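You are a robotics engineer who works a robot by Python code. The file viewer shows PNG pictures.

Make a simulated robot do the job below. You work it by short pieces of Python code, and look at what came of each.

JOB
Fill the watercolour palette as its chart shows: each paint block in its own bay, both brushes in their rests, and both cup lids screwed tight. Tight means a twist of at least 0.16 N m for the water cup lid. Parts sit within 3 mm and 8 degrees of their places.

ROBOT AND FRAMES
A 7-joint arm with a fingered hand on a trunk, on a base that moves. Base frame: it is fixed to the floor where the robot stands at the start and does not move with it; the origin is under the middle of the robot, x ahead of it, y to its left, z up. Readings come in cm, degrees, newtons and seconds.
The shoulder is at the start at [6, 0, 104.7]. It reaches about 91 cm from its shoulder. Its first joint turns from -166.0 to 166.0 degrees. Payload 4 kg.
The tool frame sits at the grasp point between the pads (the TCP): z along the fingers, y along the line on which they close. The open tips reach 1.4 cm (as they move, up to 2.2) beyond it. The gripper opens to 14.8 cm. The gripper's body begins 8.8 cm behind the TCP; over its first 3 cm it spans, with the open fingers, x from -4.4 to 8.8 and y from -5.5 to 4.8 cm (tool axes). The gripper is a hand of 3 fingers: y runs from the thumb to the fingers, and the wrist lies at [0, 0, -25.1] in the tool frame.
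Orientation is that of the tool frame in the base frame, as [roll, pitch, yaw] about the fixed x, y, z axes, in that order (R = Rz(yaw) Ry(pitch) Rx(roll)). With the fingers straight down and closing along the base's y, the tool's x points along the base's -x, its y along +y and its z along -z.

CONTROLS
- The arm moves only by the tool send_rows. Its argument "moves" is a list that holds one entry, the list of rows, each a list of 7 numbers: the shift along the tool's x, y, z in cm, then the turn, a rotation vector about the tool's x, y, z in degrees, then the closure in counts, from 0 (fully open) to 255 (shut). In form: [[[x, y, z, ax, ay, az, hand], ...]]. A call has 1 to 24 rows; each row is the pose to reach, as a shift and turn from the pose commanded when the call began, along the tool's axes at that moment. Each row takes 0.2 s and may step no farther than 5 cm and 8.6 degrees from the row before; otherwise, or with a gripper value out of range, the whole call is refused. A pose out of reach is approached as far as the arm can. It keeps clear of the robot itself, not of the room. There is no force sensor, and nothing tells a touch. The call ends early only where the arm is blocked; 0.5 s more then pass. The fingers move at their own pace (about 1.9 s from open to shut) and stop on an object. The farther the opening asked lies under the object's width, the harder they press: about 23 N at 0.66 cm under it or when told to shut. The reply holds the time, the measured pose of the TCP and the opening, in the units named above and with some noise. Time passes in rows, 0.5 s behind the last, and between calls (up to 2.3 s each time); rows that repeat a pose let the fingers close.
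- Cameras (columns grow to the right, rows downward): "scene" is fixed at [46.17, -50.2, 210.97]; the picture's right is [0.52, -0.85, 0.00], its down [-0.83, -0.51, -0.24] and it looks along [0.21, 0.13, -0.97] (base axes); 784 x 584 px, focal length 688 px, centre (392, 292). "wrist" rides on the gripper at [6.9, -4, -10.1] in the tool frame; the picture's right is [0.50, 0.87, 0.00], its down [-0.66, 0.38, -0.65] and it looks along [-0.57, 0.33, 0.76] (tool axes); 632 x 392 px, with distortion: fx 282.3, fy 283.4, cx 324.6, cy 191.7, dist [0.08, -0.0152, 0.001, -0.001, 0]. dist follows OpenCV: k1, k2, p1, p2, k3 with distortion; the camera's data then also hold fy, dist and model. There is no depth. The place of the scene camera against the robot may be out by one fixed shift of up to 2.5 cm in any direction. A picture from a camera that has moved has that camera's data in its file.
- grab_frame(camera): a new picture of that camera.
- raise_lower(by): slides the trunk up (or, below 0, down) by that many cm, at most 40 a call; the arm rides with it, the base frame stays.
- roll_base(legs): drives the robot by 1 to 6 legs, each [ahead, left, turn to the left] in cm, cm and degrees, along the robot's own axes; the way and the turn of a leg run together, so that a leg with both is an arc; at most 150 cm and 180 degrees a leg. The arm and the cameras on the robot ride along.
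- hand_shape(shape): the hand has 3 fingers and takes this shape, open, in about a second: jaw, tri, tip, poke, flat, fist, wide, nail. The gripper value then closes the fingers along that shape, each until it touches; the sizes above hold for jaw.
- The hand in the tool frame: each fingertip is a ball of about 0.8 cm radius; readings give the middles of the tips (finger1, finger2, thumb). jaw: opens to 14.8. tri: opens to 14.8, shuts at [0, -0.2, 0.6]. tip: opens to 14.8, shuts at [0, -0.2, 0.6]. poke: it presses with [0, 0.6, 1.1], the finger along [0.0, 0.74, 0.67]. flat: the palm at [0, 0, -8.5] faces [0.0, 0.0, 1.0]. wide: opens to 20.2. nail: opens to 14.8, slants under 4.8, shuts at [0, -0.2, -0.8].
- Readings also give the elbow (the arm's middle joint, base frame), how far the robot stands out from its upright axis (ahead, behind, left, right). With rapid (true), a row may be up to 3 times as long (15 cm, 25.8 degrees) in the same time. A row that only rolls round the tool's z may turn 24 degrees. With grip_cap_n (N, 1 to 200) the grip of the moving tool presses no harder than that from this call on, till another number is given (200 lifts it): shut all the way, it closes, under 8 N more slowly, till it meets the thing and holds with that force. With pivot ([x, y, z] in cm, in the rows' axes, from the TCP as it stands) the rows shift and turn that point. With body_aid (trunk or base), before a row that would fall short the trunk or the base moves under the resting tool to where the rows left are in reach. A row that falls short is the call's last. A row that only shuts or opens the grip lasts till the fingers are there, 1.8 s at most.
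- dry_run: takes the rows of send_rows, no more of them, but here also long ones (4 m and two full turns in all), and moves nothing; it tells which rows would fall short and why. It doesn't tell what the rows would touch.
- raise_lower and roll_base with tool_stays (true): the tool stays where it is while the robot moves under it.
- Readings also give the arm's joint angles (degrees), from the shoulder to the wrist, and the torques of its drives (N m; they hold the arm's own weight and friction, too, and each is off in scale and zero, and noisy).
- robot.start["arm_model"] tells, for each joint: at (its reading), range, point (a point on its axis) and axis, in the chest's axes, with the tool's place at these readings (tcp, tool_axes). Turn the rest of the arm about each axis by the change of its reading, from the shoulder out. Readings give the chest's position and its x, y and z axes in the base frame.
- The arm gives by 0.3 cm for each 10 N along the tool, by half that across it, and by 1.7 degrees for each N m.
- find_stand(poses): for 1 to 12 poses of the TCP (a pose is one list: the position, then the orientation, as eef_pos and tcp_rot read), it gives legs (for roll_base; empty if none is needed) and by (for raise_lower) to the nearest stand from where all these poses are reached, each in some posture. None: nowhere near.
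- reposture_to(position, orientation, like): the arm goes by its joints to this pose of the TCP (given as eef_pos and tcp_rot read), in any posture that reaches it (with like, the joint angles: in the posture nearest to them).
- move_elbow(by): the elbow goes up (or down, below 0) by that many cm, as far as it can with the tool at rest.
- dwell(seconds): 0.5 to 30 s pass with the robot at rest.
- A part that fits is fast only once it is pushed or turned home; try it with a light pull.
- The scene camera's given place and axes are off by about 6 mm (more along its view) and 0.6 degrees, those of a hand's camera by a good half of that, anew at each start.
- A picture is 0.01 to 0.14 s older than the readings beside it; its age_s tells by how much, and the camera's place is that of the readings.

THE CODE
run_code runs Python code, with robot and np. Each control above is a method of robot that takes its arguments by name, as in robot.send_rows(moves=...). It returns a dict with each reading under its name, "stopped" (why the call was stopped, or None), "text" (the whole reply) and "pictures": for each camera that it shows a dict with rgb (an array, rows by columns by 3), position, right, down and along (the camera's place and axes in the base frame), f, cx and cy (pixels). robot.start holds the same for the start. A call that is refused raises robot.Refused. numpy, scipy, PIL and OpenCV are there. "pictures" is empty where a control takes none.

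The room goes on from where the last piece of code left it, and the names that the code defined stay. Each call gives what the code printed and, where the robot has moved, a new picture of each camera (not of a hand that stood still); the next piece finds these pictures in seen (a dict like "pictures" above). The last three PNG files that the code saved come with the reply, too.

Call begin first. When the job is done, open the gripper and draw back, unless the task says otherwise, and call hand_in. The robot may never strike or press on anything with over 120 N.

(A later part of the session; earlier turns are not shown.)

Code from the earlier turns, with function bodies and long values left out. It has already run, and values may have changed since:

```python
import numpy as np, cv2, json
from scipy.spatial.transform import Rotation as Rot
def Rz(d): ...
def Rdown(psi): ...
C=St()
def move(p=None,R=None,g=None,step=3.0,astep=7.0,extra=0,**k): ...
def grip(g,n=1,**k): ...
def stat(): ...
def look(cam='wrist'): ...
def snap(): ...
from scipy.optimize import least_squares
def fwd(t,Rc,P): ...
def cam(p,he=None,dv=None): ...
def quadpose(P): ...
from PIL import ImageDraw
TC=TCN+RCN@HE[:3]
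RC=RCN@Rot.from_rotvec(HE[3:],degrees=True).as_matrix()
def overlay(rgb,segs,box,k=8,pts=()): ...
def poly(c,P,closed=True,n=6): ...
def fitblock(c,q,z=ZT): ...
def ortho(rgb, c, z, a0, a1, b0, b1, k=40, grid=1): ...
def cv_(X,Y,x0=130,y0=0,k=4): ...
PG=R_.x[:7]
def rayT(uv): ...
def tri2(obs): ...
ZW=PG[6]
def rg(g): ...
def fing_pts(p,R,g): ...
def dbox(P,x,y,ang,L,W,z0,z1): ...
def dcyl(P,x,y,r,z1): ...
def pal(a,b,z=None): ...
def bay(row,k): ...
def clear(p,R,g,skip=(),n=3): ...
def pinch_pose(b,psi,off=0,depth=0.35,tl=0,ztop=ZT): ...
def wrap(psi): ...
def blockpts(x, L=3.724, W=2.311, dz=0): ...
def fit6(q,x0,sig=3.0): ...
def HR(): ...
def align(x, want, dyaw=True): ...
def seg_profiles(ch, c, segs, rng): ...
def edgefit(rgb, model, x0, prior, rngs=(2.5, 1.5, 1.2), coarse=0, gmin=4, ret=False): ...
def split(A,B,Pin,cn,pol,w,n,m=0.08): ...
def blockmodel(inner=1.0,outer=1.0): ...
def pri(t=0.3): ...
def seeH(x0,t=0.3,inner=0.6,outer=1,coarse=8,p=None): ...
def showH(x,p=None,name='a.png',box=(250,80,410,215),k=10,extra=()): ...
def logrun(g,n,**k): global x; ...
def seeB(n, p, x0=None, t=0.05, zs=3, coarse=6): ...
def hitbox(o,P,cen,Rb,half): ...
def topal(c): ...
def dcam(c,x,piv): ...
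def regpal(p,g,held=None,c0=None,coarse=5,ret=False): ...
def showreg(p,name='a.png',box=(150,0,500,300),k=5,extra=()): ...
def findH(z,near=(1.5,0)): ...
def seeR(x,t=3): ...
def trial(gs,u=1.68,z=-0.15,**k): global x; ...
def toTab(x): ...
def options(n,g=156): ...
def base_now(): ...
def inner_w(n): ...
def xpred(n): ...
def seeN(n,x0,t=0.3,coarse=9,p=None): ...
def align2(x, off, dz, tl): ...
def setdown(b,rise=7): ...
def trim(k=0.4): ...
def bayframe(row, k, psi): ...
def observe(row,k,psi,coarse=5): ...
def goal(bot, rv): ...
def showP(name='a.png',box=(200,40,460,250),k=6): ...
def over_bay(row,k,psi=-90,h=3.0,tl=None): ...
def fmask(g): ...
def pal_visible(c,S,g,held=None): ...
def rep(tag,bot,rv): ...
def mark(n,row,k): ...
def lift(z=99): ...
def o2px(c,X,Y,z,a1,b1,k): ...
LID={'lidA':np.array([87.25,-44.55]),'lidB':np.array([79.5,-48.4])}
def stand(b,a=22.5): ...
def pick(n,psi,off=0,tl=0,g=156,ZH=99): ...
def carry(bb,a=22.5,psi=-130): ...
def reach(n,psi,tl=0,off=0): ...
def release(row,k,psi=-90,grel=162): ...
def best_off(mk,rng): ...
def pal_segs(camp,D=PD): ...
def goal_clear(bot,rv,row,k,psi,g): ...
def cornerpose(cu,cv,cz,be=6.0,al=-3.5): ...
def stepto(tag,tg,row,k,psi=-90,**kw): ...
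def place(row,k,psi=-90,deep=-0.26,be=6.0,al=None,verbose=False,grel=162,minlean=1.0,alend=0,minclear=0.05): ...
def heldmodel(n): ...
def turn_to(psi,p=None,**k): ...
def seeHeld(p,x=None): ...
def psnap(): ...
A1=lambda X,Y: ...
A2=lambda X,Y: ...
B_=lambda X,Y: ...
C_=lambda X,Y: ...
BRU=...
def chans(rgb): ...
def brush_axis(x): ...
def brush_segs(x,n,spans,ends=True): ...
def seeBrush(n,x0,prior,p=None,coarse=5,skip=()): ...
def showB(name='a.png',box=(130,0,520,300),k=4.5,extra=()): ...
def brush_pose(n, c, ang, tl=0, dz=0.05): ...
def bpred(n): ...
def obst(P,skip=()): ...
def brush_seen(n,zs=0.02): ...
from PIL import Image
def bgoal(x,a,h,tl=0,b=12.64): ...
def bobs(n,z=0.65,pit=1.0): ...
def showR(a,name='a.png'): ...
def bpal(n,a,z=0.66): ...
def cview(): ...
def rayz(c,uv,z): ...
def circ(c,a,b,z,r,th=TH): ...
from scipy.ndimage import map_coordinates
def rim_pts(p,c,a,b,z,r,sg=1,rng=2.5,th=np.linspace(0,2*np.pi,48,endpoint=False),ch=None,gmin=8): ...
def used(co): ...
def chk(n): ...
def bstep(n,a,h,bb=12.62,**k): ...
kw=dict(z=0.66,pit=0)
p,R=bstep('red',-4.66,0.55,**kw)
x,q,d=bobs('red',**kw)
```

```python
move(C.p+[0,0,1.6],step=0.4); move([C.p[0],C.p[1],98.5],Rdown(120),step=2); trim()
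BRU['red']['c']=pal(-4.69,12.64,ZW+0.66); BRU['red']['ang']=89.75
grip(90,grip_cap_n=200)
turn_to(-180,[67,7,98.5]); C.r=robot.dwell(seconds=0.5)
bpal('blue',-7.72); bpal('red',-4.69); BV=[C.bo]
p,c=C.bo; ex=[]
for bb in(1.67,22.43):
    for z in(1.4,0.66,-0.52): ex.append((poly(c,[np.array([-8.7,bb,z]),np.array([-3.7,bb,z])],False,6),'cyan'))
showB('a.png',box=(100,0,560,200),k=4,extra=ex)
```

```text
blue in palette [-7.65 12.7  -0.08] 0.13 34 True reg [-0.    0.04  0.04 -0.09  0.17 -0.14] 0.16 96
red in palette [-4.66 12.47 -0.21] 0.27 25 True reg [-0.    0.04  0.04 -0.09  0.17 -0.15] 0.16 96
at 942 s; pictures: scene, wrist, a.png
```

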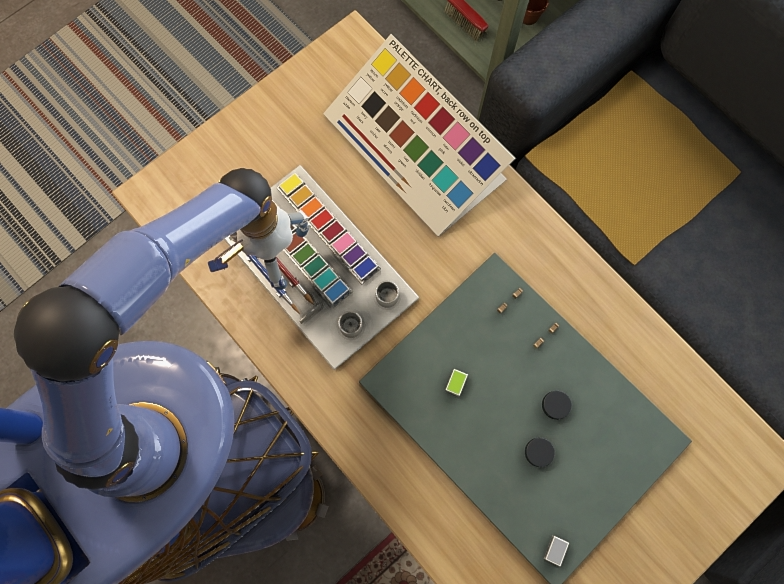

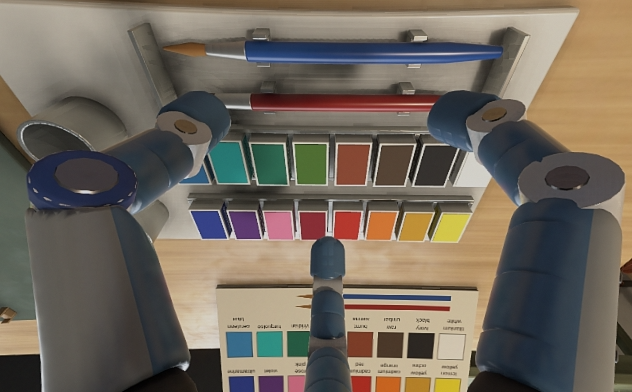

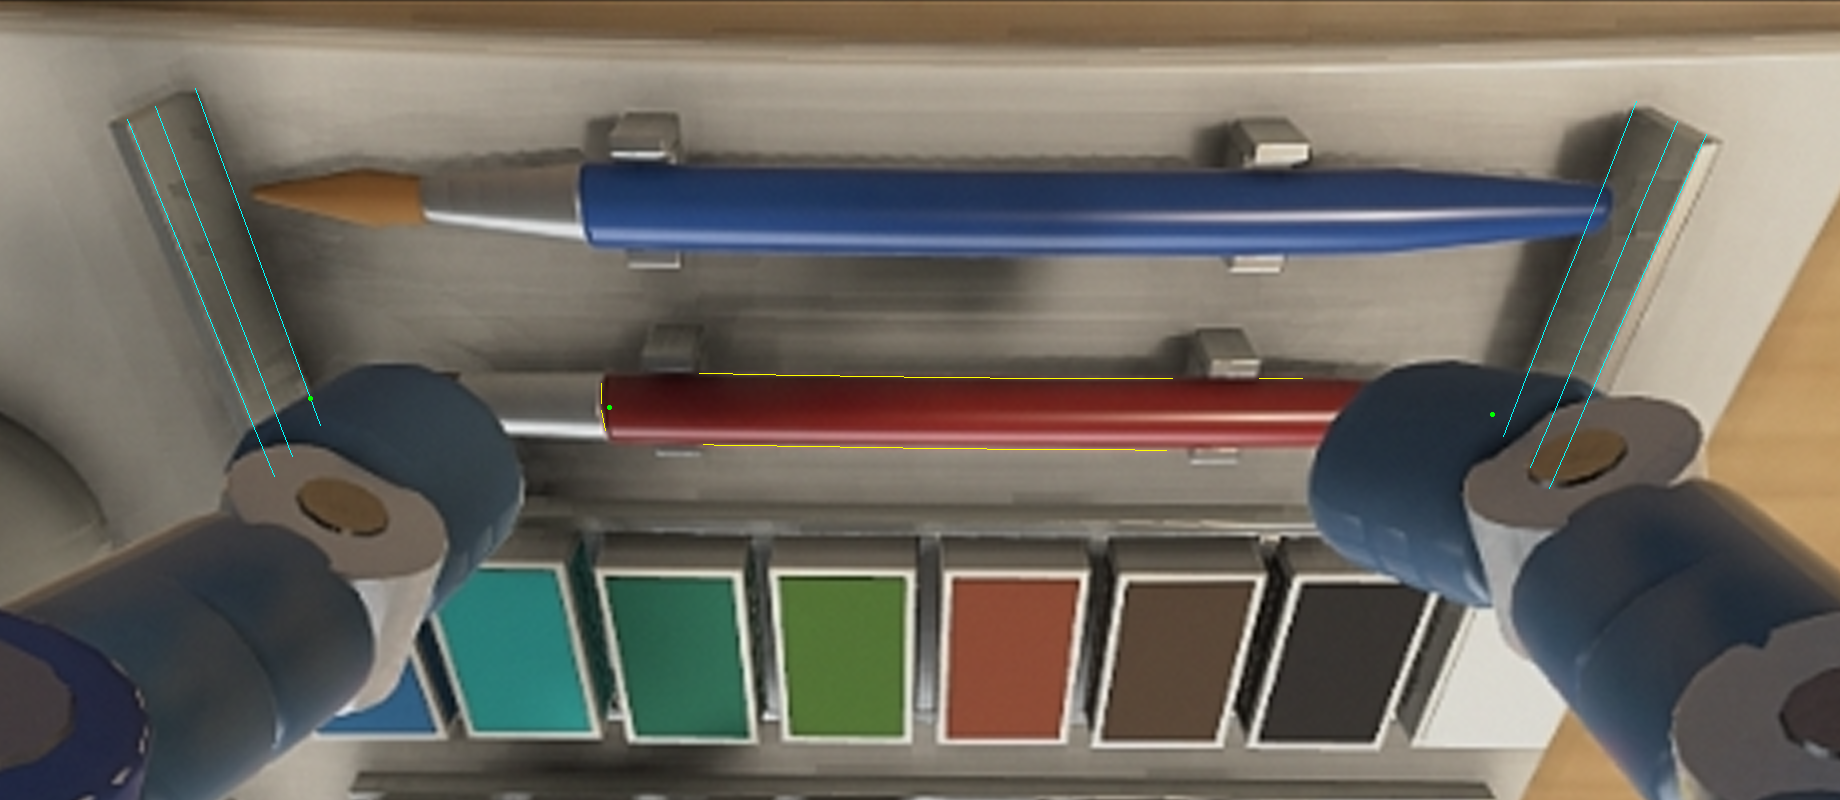

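```python
turn_to(-180,[69.0,7,98.5],g=150); C.r=robot.dwell(seconds=0.5)
bpal('blue',-7.72); bpal('red',-4.69); BV.append(C.bo)
p,c=C.bo; ex=[]
for bb in(1.67,22.43):
    for z in(1.4,0.66,-0.52): ex.append((poly(c,[np.array([-8.7,bb,z]),np.array([-3.7,bb,z])],False,6),'cyan'))
showB('a.png',box=(100,0,560,200),k=4,extra=ex)
def orth(p,c,z,a0,a1,b0,b1,k=80):
    A,B=np.meshgrid(np.arange(a1,a0,-1/k),np.arange(b1,b0,-1/k),indexing='ij'); uv=fwd(*c,np.c_[A.ravel(),B.ravel(),np.full(A.size,z)]).astype(np.float32).reshape(*A.shape,2)
    return Image.fromarray(cv2.remap(p['rgb'],uv[...,0],uv[...,1],cv2.INTER_CUBIC))
im=orth(p,c,0.66,-9.5,-3,0,24); d_=ImageDraw.Draw(im)
for bb in np.arange(0,24,1.): d_.line([((24-bb)*80,250),((24-bb)*80,270)],fill='red'); d_.text(((24-bb)*80+2,255),str(int(bb)),fill='red')
for bb in(1.67,22.43,21.63,2.47): d_.line([((24-bb)*80,0),((24-bb)*80,520)],fill='cyan')
im.save('b.png')
```

```text
blue in palette [-7.63 12.72  0.06] 0.07 17 True reg [-0.01  0.11 -0.08 -0.3  -0.26 -0.11] 0.22 92
red in palette [-4.65 12.49  0.13] 0.46 34 True reg [-0.02  0.11 -0.08 -0.31 -0.26 -0.11] 0.21 93
at 943 s; pictures: scene, wrist, a.png, b.png
```

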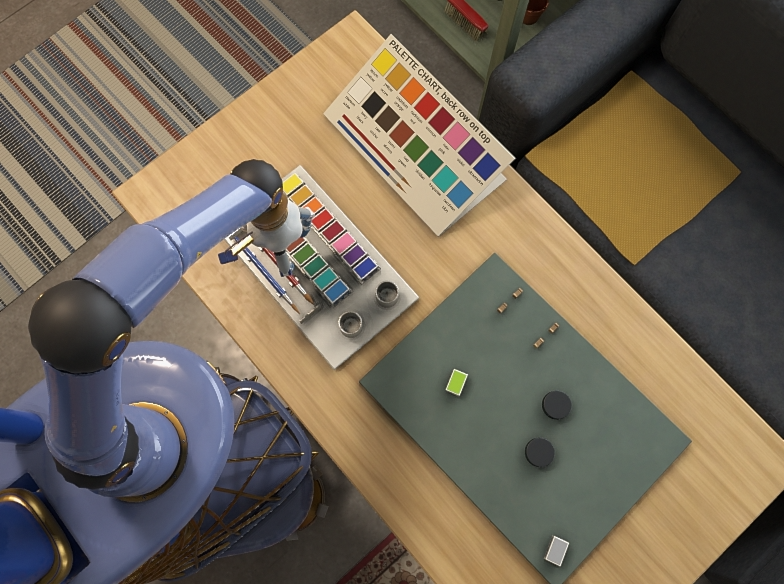

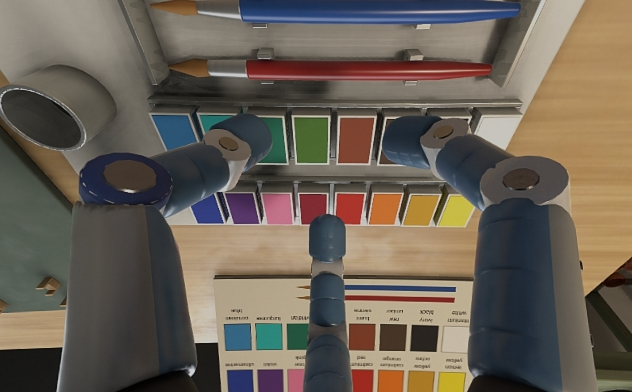

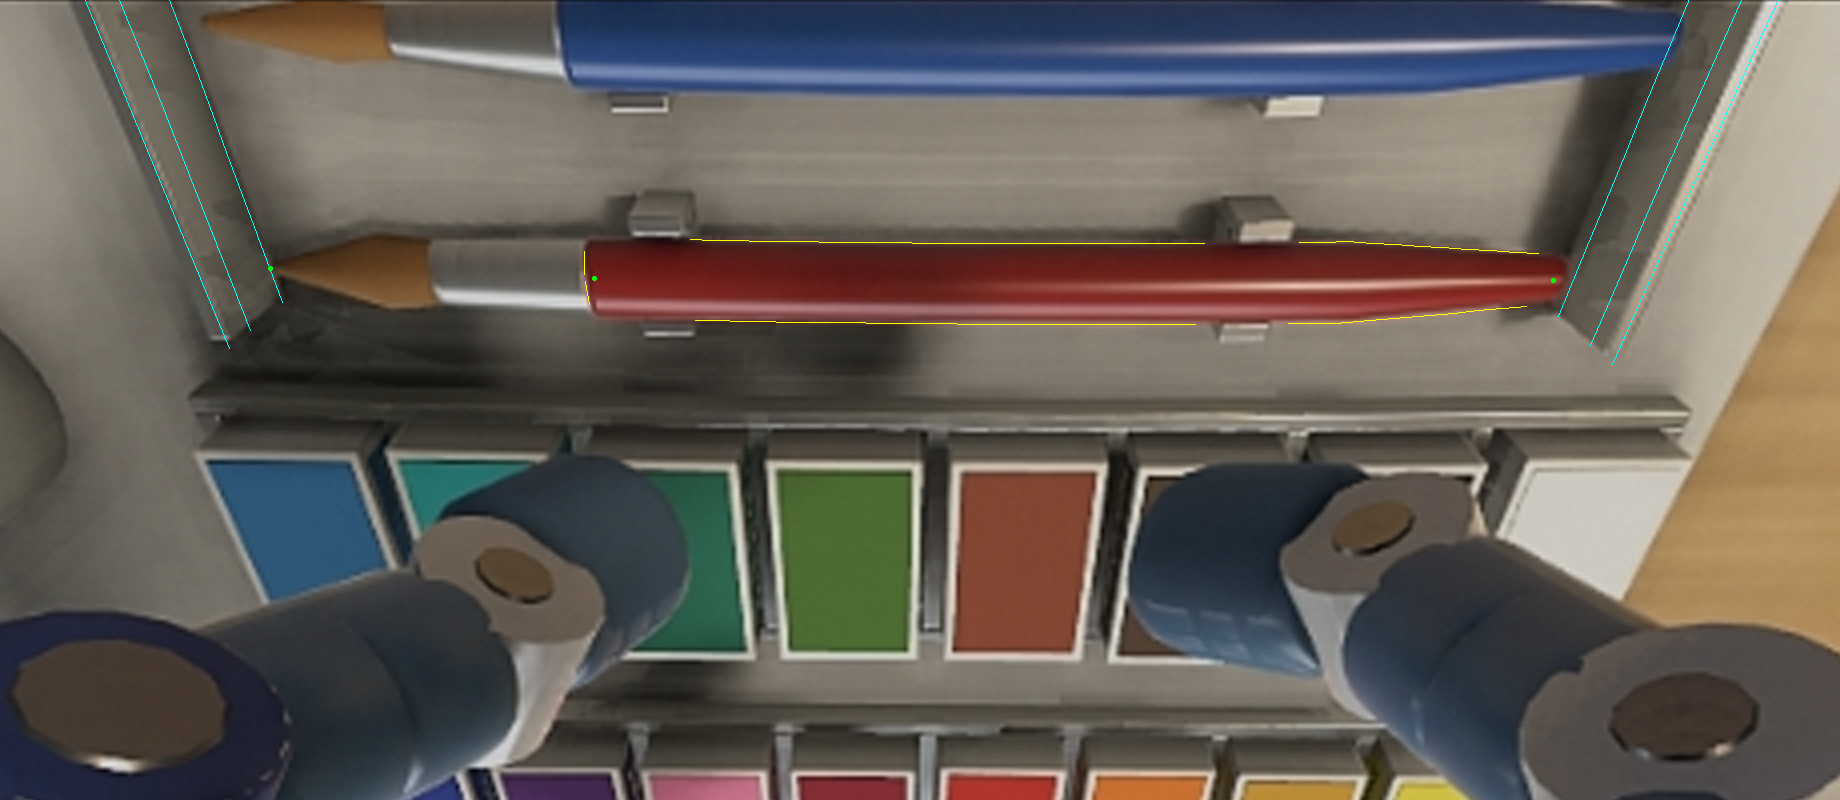

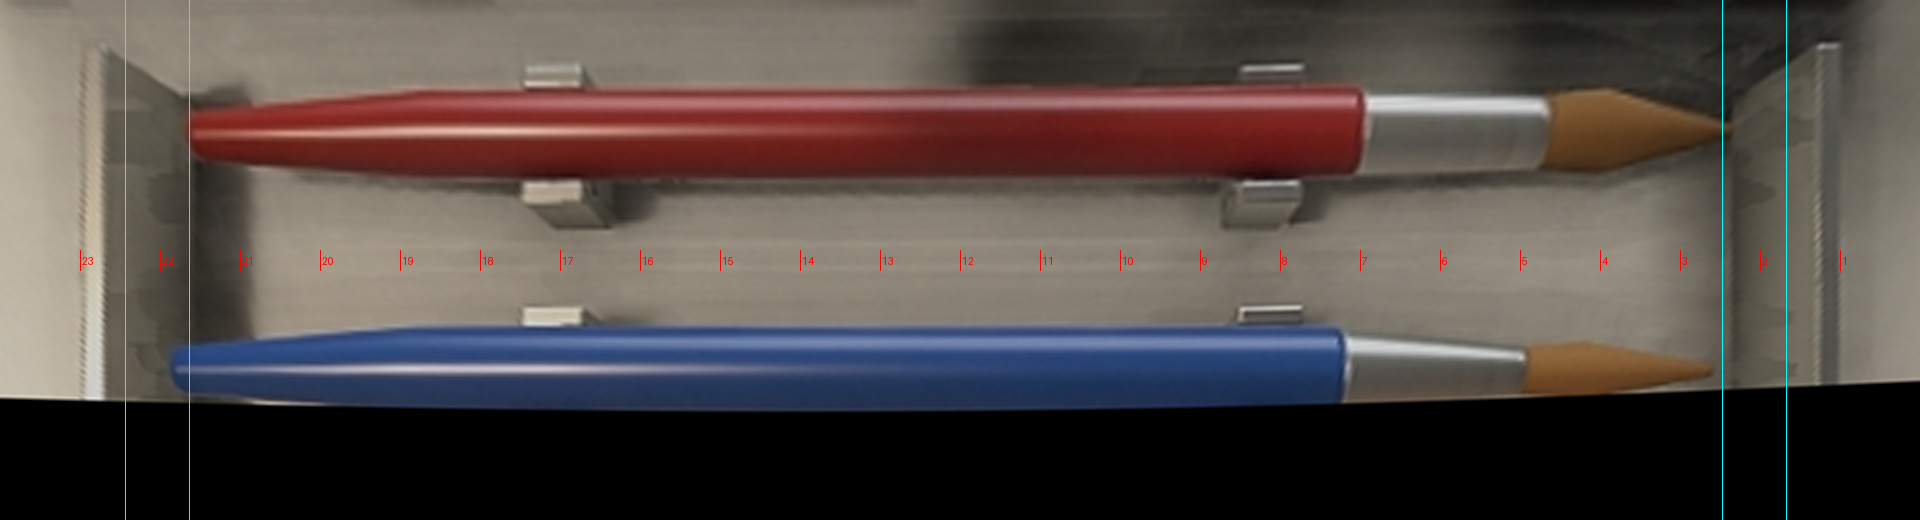

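```python
turn_to(-180,[72,-4,100],g=120,step=4); stand(-40,22.5)
LV=[]
def lview():
    C.r=robot.dwell(seconds=0.5); p=snap(); LV.append((p,cam(p))); return p
turn_to(-180,[80,-46.5,97]); lview()
turn_to(-180,[86,-45,95]); lview()
turn_to(-90,[83.5,-45,96]); lview()
W_=Image.new('RGB',(1920,1440))
for i,(p,c) in enumerate(LV):
    segs=[(circ(c,*LID[n],z,2.47),col) for n in LID for z,col in((90.5,'red'),(89.1,'cyan'))]
    rgb=(255*(p['rgb']/255.)**0.6).astype(np.uint8)
    W_.paste(overlay(rgb,segs,(160,0,480,240),3,[]),((i%2)*960,(i//2)*720))
W_.save('a.png'); stat()
```

```text
base [ 22.7 -38.9] -0.1
t 953.9 cmd [ 83.53 -45.07  95.93] -90.0 meas [ 83.49 -45.2   95.86] -90.0 zaxis [-0.001  0.002 -1.   ] open 7.8 q [23.5, 47.7, 27.3, 74.8, -21.4, 63.0, -144.4]
at 954 s; pictures: scene, wrist, a.png
```

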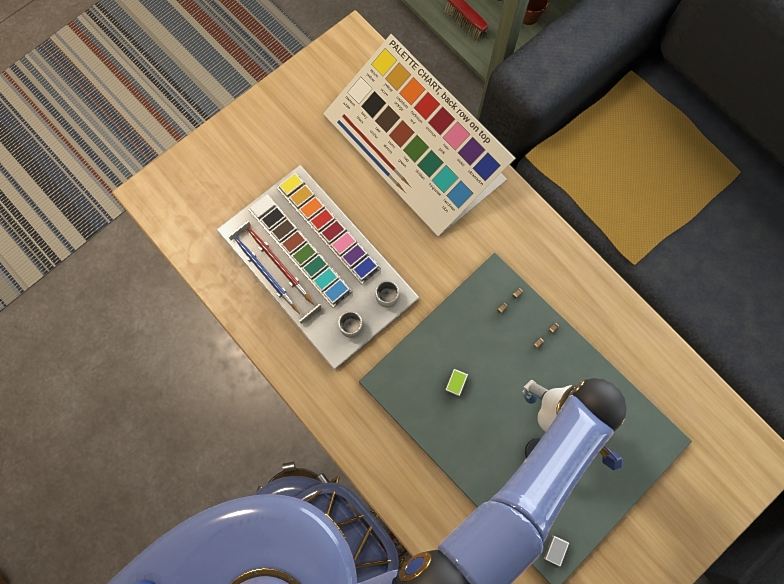

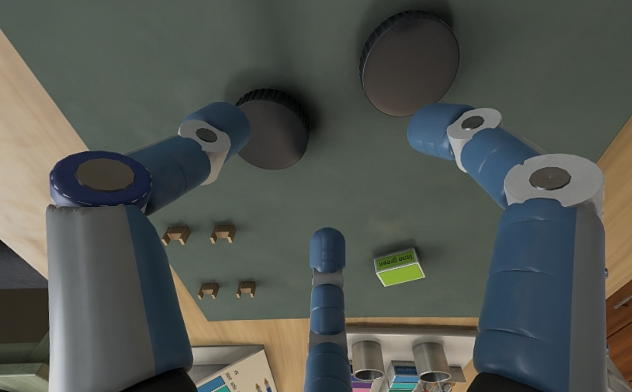

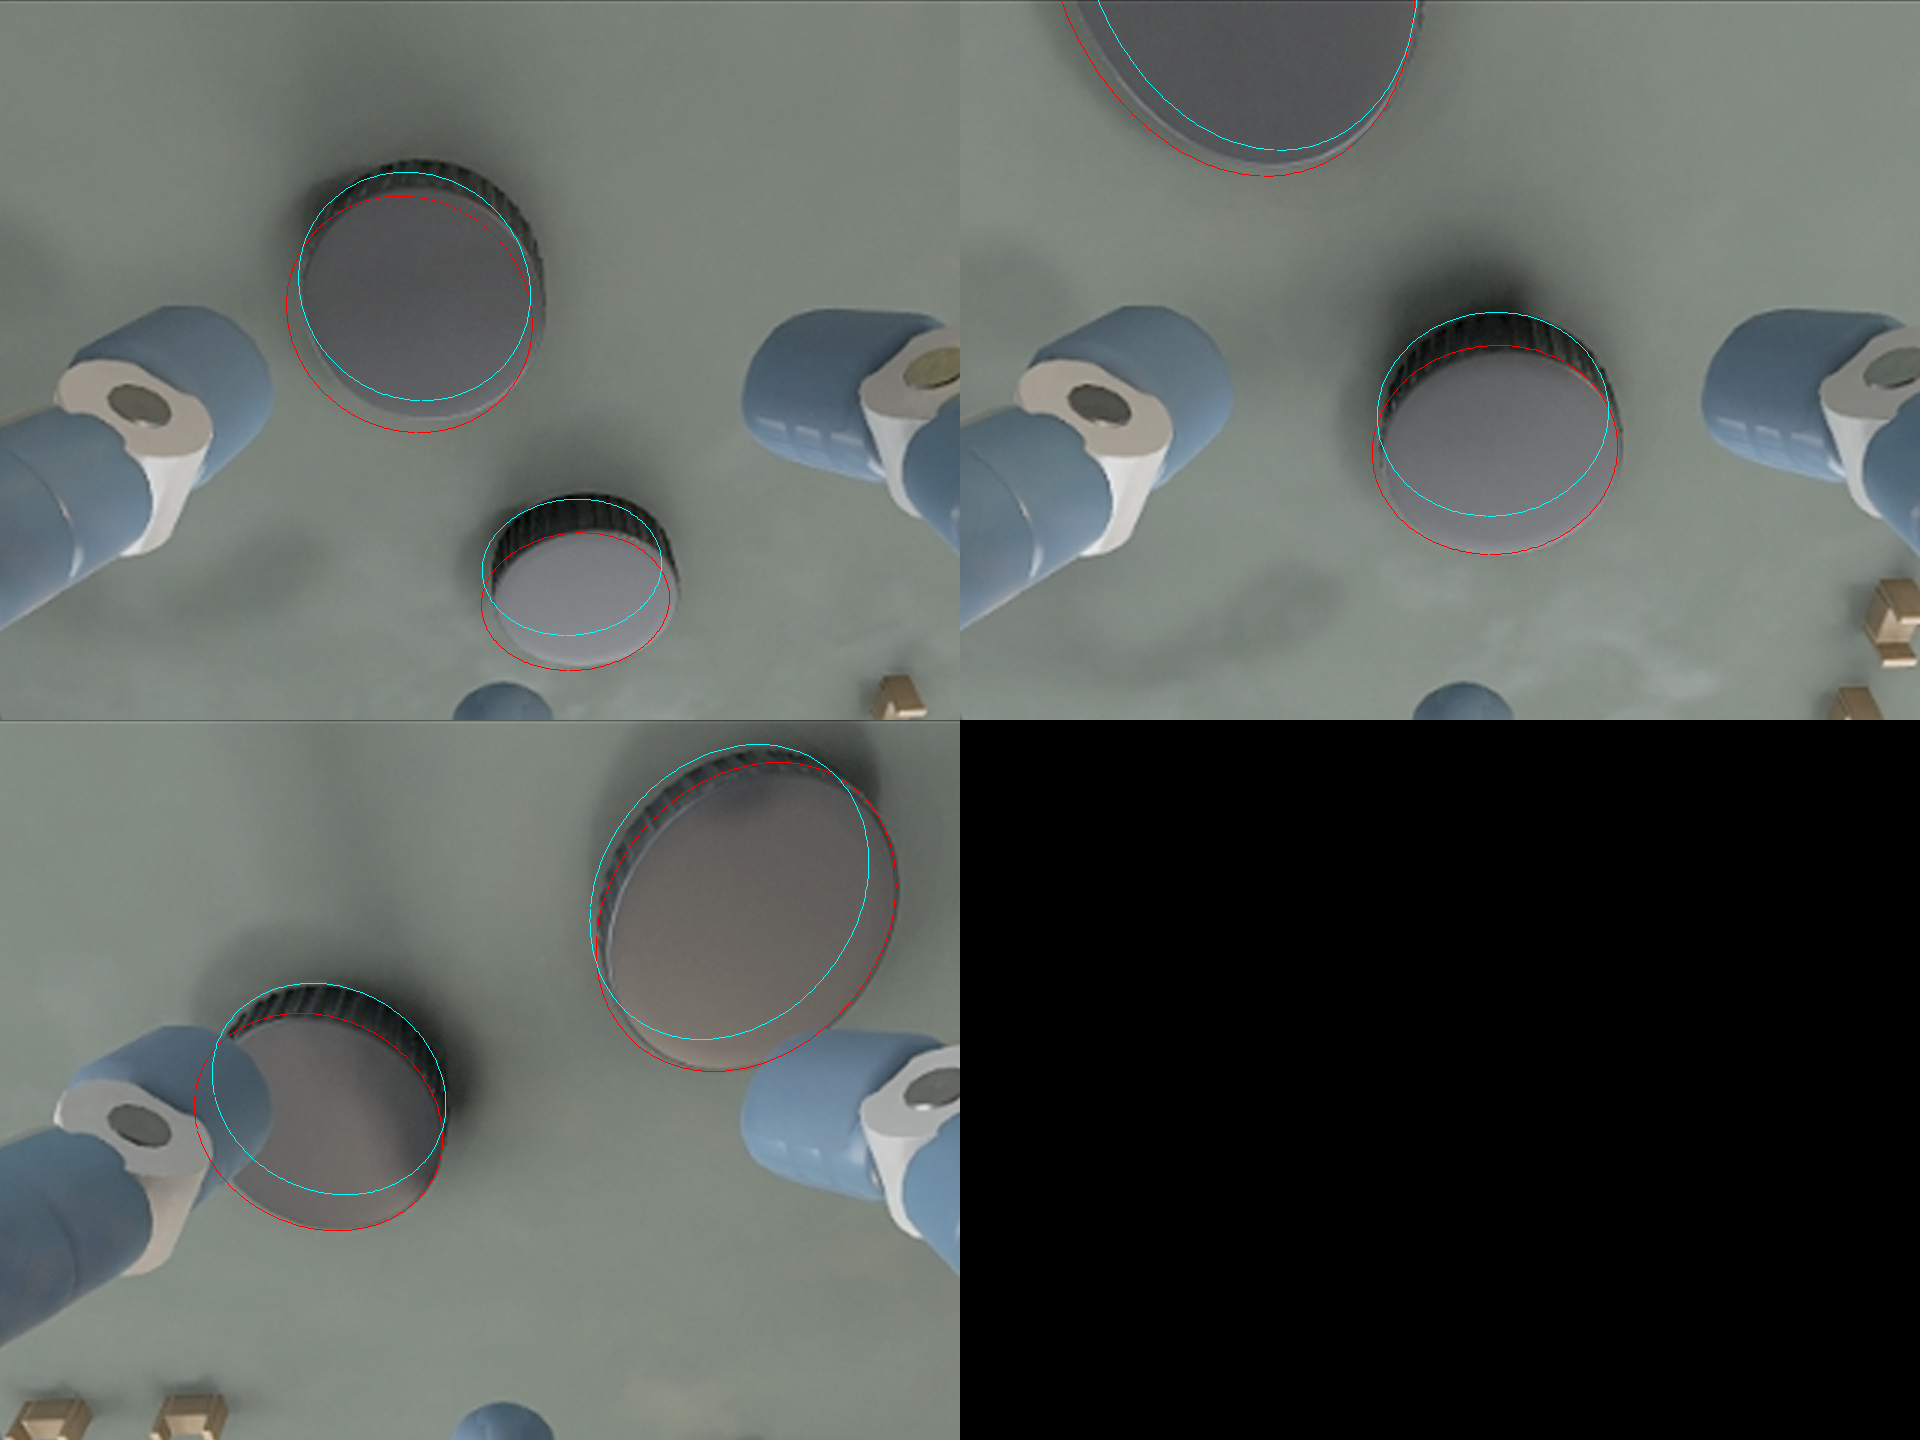

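```python
turn_to(-90,[79.45,-48.3,93.0],g=140); C.r=robot.dwell(seconds=0.5)
RL,HL=2.45,1.45
def lid_circ(x,th,dz=0,r=None):
    r=RL if r is None else r; Rl=Rot.from_rotvec([x[3],x[4],0],degrees=True).as_matrix()
    return np.array(x[:3])+np.c_[r*np.cos(th),r*np.sin(th),np.full(len(th),dz)]@Rl.T
AC=np.arctan2(TC[1],TC[0])
def lidshow(p,x,name='a.png',box=(200,30,460,270),k=7,extra=(),gam=0.55):
    th=np.linspace(0,2*np.pi,100); rgb=(255*(p['rgb']/255.)**gam).astype(np.uint8)
    segs=[(fwd(TC,RC,lid_circ(x,th)),'red'),(fwd(TC,RC,lid_circ(x,AC+np.linspace(-1.3,1.3,40),HL)),'cyan')]+list(extra)
    im=overlay(rgb,segs,box,k,[])
    if name: im.save(name)
    return im
p=look(); x=np.r_[C.R.T@(np.array([79.45,-48.3,90.55])-C.p),0,0]; print(x); lidshow(p,x); stat()
```

```text
[-0.05831677  0.0704743   2.4340911   0.          0.        ]
t 955.4 cmd [ 79.48 -48.39  92.98] -90.0 meas [ 79.54 -48.52  92.97] -90.0 zaxis [-0.001  0.002 -1.   ] open 6.67 q [29.3, 44.8, 26.9, 86.1, -21.8, 55.0, -146.6]
at 955 s; pictures: scene, wrist, a.png
```

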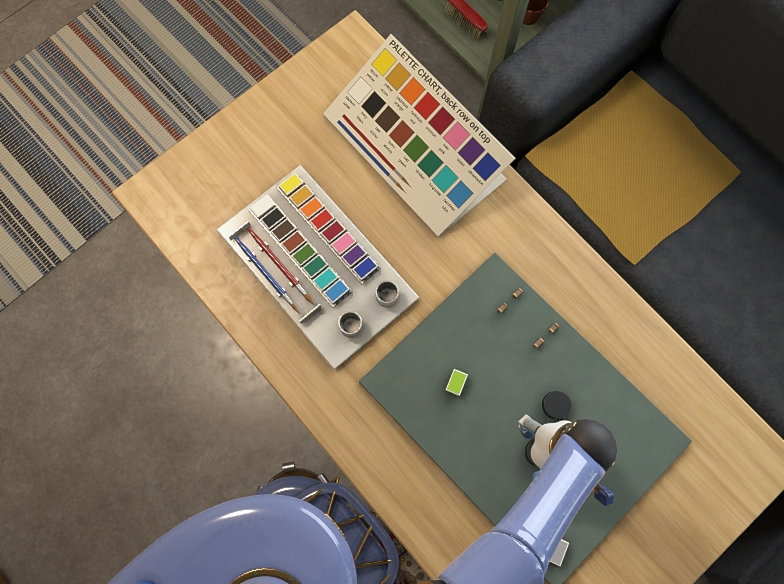

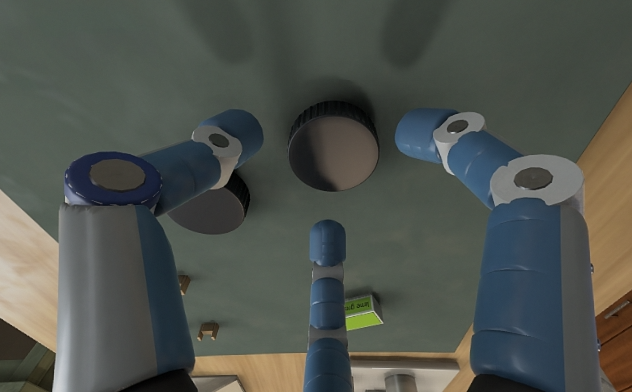

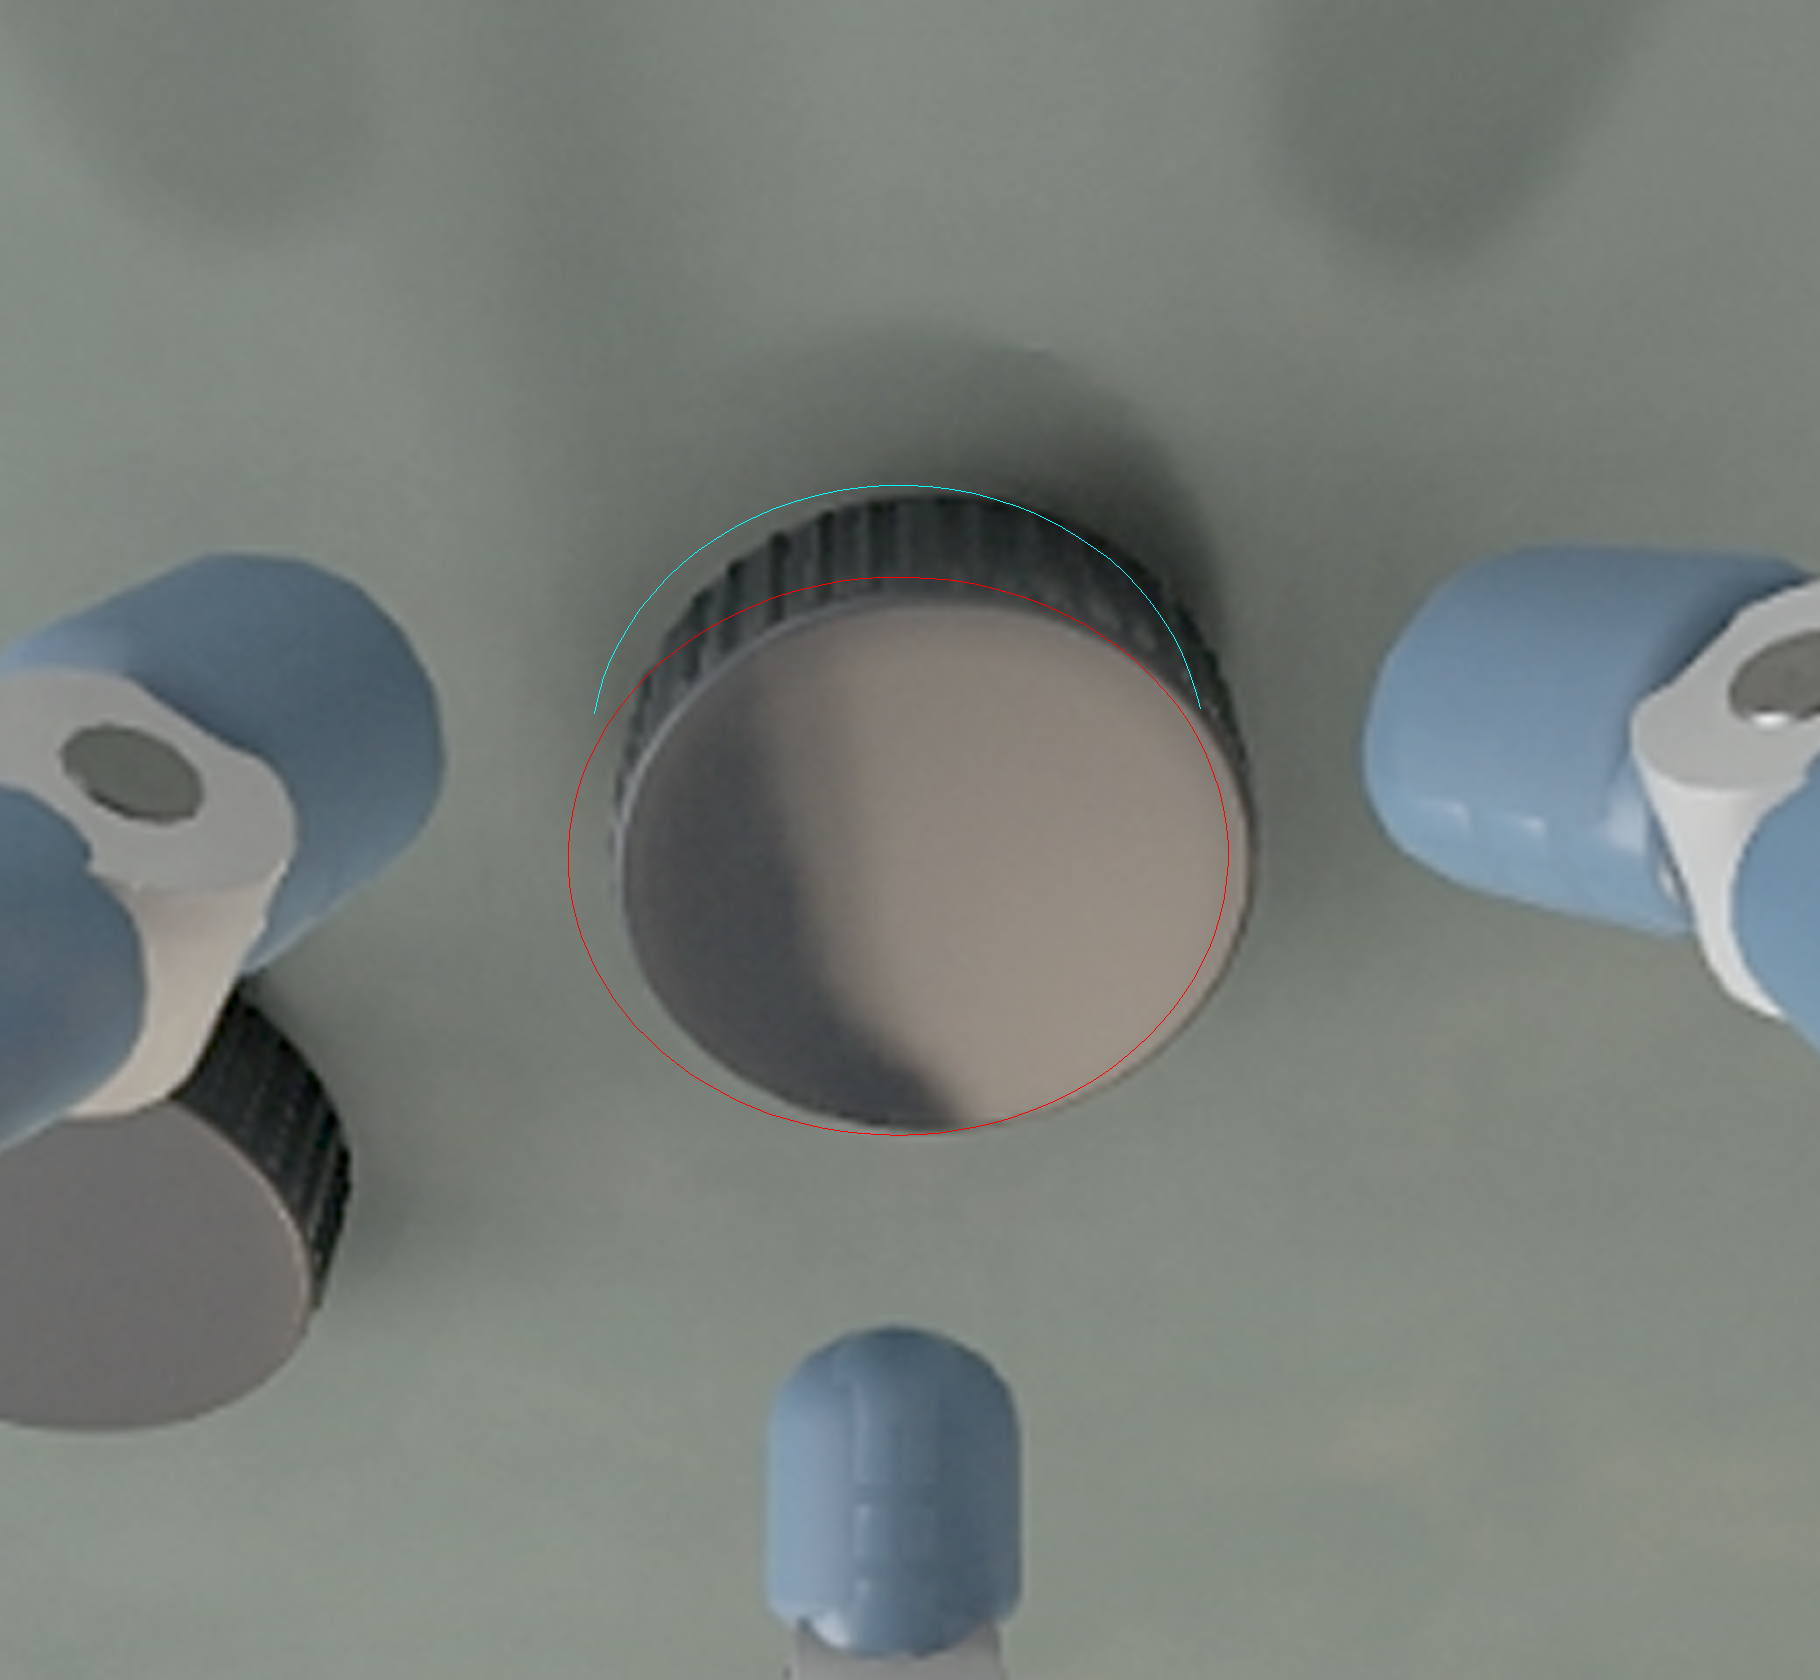

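```python
RL,HL,RB=2.385,1.5,2.42
def lid_model(x):
    t1=np.linspace(0,2*np.pi,60,endpoint=False); t2=AC+np.linspace(-1.15,1.15,24)
    P=np.vstack([lid_circ(x,t1),lid_circ(x,t2,HL,RB)]); P2=np.vstack([lid_circ(x,t1+.01),lid_circ(x,t2+.01,HL,RB)])
    uv=fwd(TC,RC,P); t=fwd(TC,RC,P2)-uv; n=np.c_[t[:,1],-t[:,0]]; return uv,n/np.linalg.norm(n,axis=1)[:,None]
def seeLid(x0,prior,p=None,coarse=7,mask=True):
    p=look() if p is None else p; C.img=p; x0=np.array(x0,float); x=x0.copy()
    im=cv2.GaussianBlur(255*(p['rgb'].astype(np.float32)/255)**0.6,(0,0),0.5); m=fmask(C.g)
    for it,rng in enumerate((2.5,1.75,1.25)):
        uv,n=lid_model(x); big=coarse*1.45 if it==0 else 0; ss=np.arange(-rng-big,rng+big+.01,.25)
        P=uv[:,None,:]+ss[None,:,None]*n[:,None,:]
        g=np.linalg.norm([np.gradient(map_coordinates(im[...,k],[P[...,1],P[...,0]],order=3,mode='nearest'),ss,axis=1) for k in range(3)],axis=0)
        ok=(m[np.clip(uv[:,1].astype(int),0,391),np.clip(uv[:,0].astype(int),0,631)]==0) if mask else np.ones(len(uv),bool); sh=np.zeros(2)
        if big:
            g1=np.arange(-coarse,coarse+.1,.5); D=np.array([(i,j) for i in g1 for j in g1])
            sh=D[np.argmax(sum(np.interp(D@n[j],ss,np.minimum(g[j],25)) for j in np.where(ok)[0]))]
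        J=[];Q=[];Wt=[]
        for j in np.where(ok)[0]:
            idx=np.where(np.abs(ss-sh@n[j])<=rng)[0]; k=idx[np.argmax(g[j,idx])]
            if g[j,k]<5 or k in(idx[0],idx[-1]): continue
            lo,hi=max(0,k-4),k+5; w=np.clip(g[j,lo:hi]-.5*g[j,k],0,None); J.append(j); Q.append(uv[j]+n[j]*(w@ss[lo:hi])/w.sum()); Wt.append(min(1,g[j,k]/20)**.5)
        Q=np.array(Q);Wt=np.array(Wt); N=n[J]
        Rr=least_squares(lambda xx:np.r_[((lid_model(xx)[0][J]-Q)*N).sum(1)*Wt/0.3,(xx-x0)/np.array(prior)],x,loss='soft_l1'); x=Rr.x
    C.ls=(x,Q); return x,round(float(np.median(np.abs(Rr.fun[:len(J)]*.3/Wt))),2),len(J)
def showL(name='a.png',**k):
    x,Q=C.ls; th=np.linspace(0,2*np.pi,100); rgb=(255*(C.img['rgb']/255.)**k.get('gam',0.55)).astype(np.uint8)
    segs=[(fwd(TC,RC,lid_circ(x,th)),'red'),(fwd(TC,RC,lid_circ(x,AC+np.linspace(-1.3,1.3,40),HL,RB)),'cyan')]+list(k.get('extra',()))
    overlay(rgb,segs,k.get('box',(220,60,440,260)),k.get('k',7),[(Q,'yellow')]).save(name)
o=seeLid(x,[1,1,0.3,0.3,0.3]); print(o[0].round(2),o[1:],'table',(C.p+C.R@o[0][:3]).round(2)); x=o[0]
move(C.p+C.R@np.r_[x[:2],0]+[0,0,-1.2],g=152,step=0.8)
x=np.r_[0,0,x[2]-1.2,0,0]; o=seeLid(x,[1,1,0.3,0.3,0.3]); print(o[0].round(2),o[1:],'table',(C.p+C.R@o[0][:3]).round(2)); x=o[0]; showL(); stat()
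```

```text
[-0.05  0.34  2.56 -0.01  1.26] (0.25, 72) table [ 79.21 -48.17  90.42]
[-0.02 -0.12  1.35  0.1   1.38] (0.3, 73) table [ 79.32 -48.22  90.43]
t 956.2 cmd [ 79.21 -48.18  91.78] -90.0 meas [ 79.43 -48.2   91.8 ] -90.0 zaxis [-0.001  0.005 -1.   ] open 5.9 q [29.1, 45.3, 26.6, 87.7, -22.3, 53.0, -145.9]
at 956 s; pictures: scene, wrist, a.png
```

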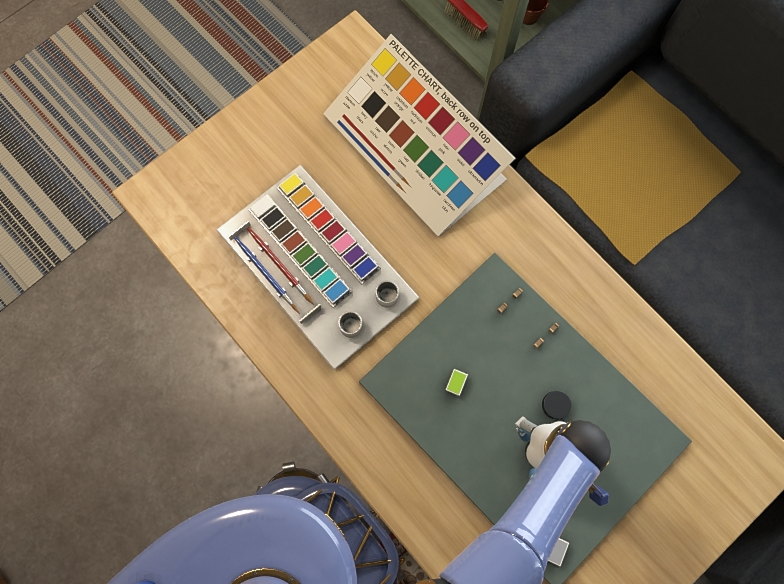

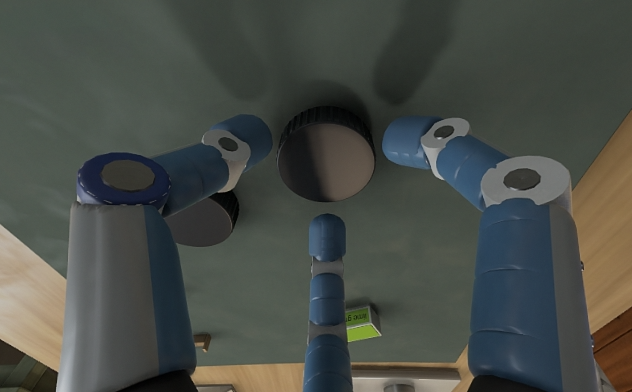

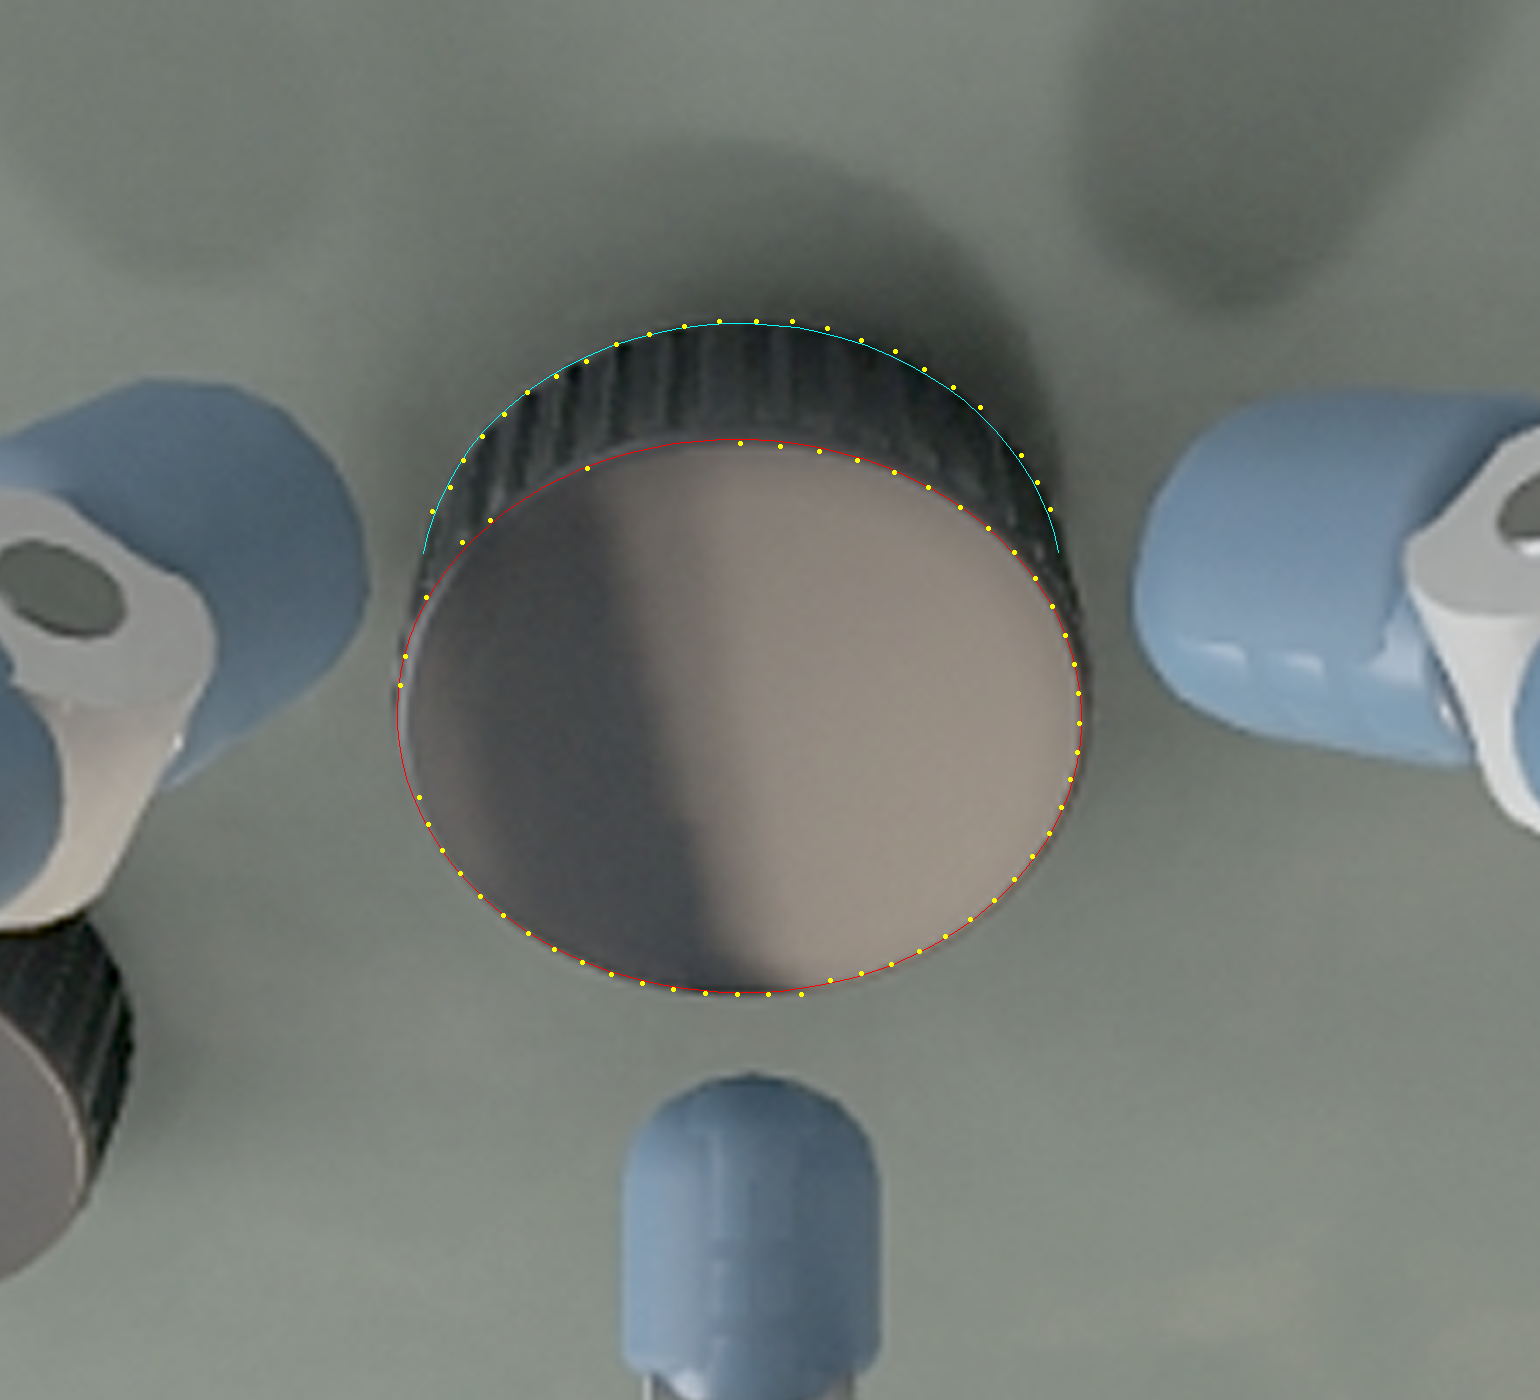

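```python
def lchk(pr=(1,1,0.3,3,3),coarse=4):
    o=seeLid(C.ls[0],pr,coarse=coarse); print(C.r['clock'],'lid',o[0].round(2),o[1:],'tips',C.r['fingertips'],'open',C.r['opening'],'j7',C.r['joint torques'][6]); return o[0]
pp=C.p+C.R@np.r_[x[:2],0]; move([pp[0],pp[1],90.52],step=0.5)
C.ls=(np.r_[0,0,0.08,0,0],None); x=lchk()
grip(160,grip_cap_n=10); grip(167); lchk(); grip(174); lchk(); grip(181); lchk()
for i in range(3): C.r=robot.dwell(seconds=0.6); lchk()
showL()
```

```text
957.2 lid [ 0.12 -0.17 -0.02 -0.26  1.46] (0.33, 68) tips [[3.3, 1.89, 0.58], [-3.29, 1.9, 0.64], [-0.06, -3.81, 0.58]] open 5.9 j7 0.02
958.6 lid [ 0.06 -0.12 -0.04 -0.77  1.35] (0.22, 51) tips [[2.82, 1.64, 0.58], [-2.79, 1.67, 0.61], [-0.02, -3.29, 0.64]] open 4.95 j7 -0.04
959.3 lid [ 0.02 -0.08 -0.03  0.13  1.54] (0.22, 55) tips [[2.66, 1.56, 0.61], [-2.79, 1.67, 0.61], [0.0, -3.2, 0.6]] open 4.67 j7 -0.05
959.9 lid [ 0.04 -0.07 -0.16  0.79  1.96] (0.28, 59) tips [[2.53, 1.48, 0.49], [-2.62, 1.38, 0.52], [0.01, -2.89, 0.47]] open 4.55 j7 -0.05
960.5 lid [ 0.03 -0.07 -0.15  0.63  1.87] (0.25, 55) tips [[2.53, 1.48, 0.49], [-2.57, 1.44, 0.51], [0.01, -2.89, 0.47]] open 4.54 j7 -0.02
961.1 lid [ 0.04 -0.08 -0.11 -0.39  1.55] (0.27, 55) tips [[2.55, 1.59, 0.61], [-2.57, 1.44, 0.51], [0.02, -3.04, 0.66]] open 4.44 j7 -0.03
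961.7 lid [ 0.02 -0.06 -0.08  0.04  1.63] (0.26, 55) tips [[2.55, 1.59, 0.61], [-2.57, 1.52, 0.59], [0.02, -3.04, 0.66]] open 4.42 j7 -0.02
at 962 s; pictures: scene, wrist, a.png
```

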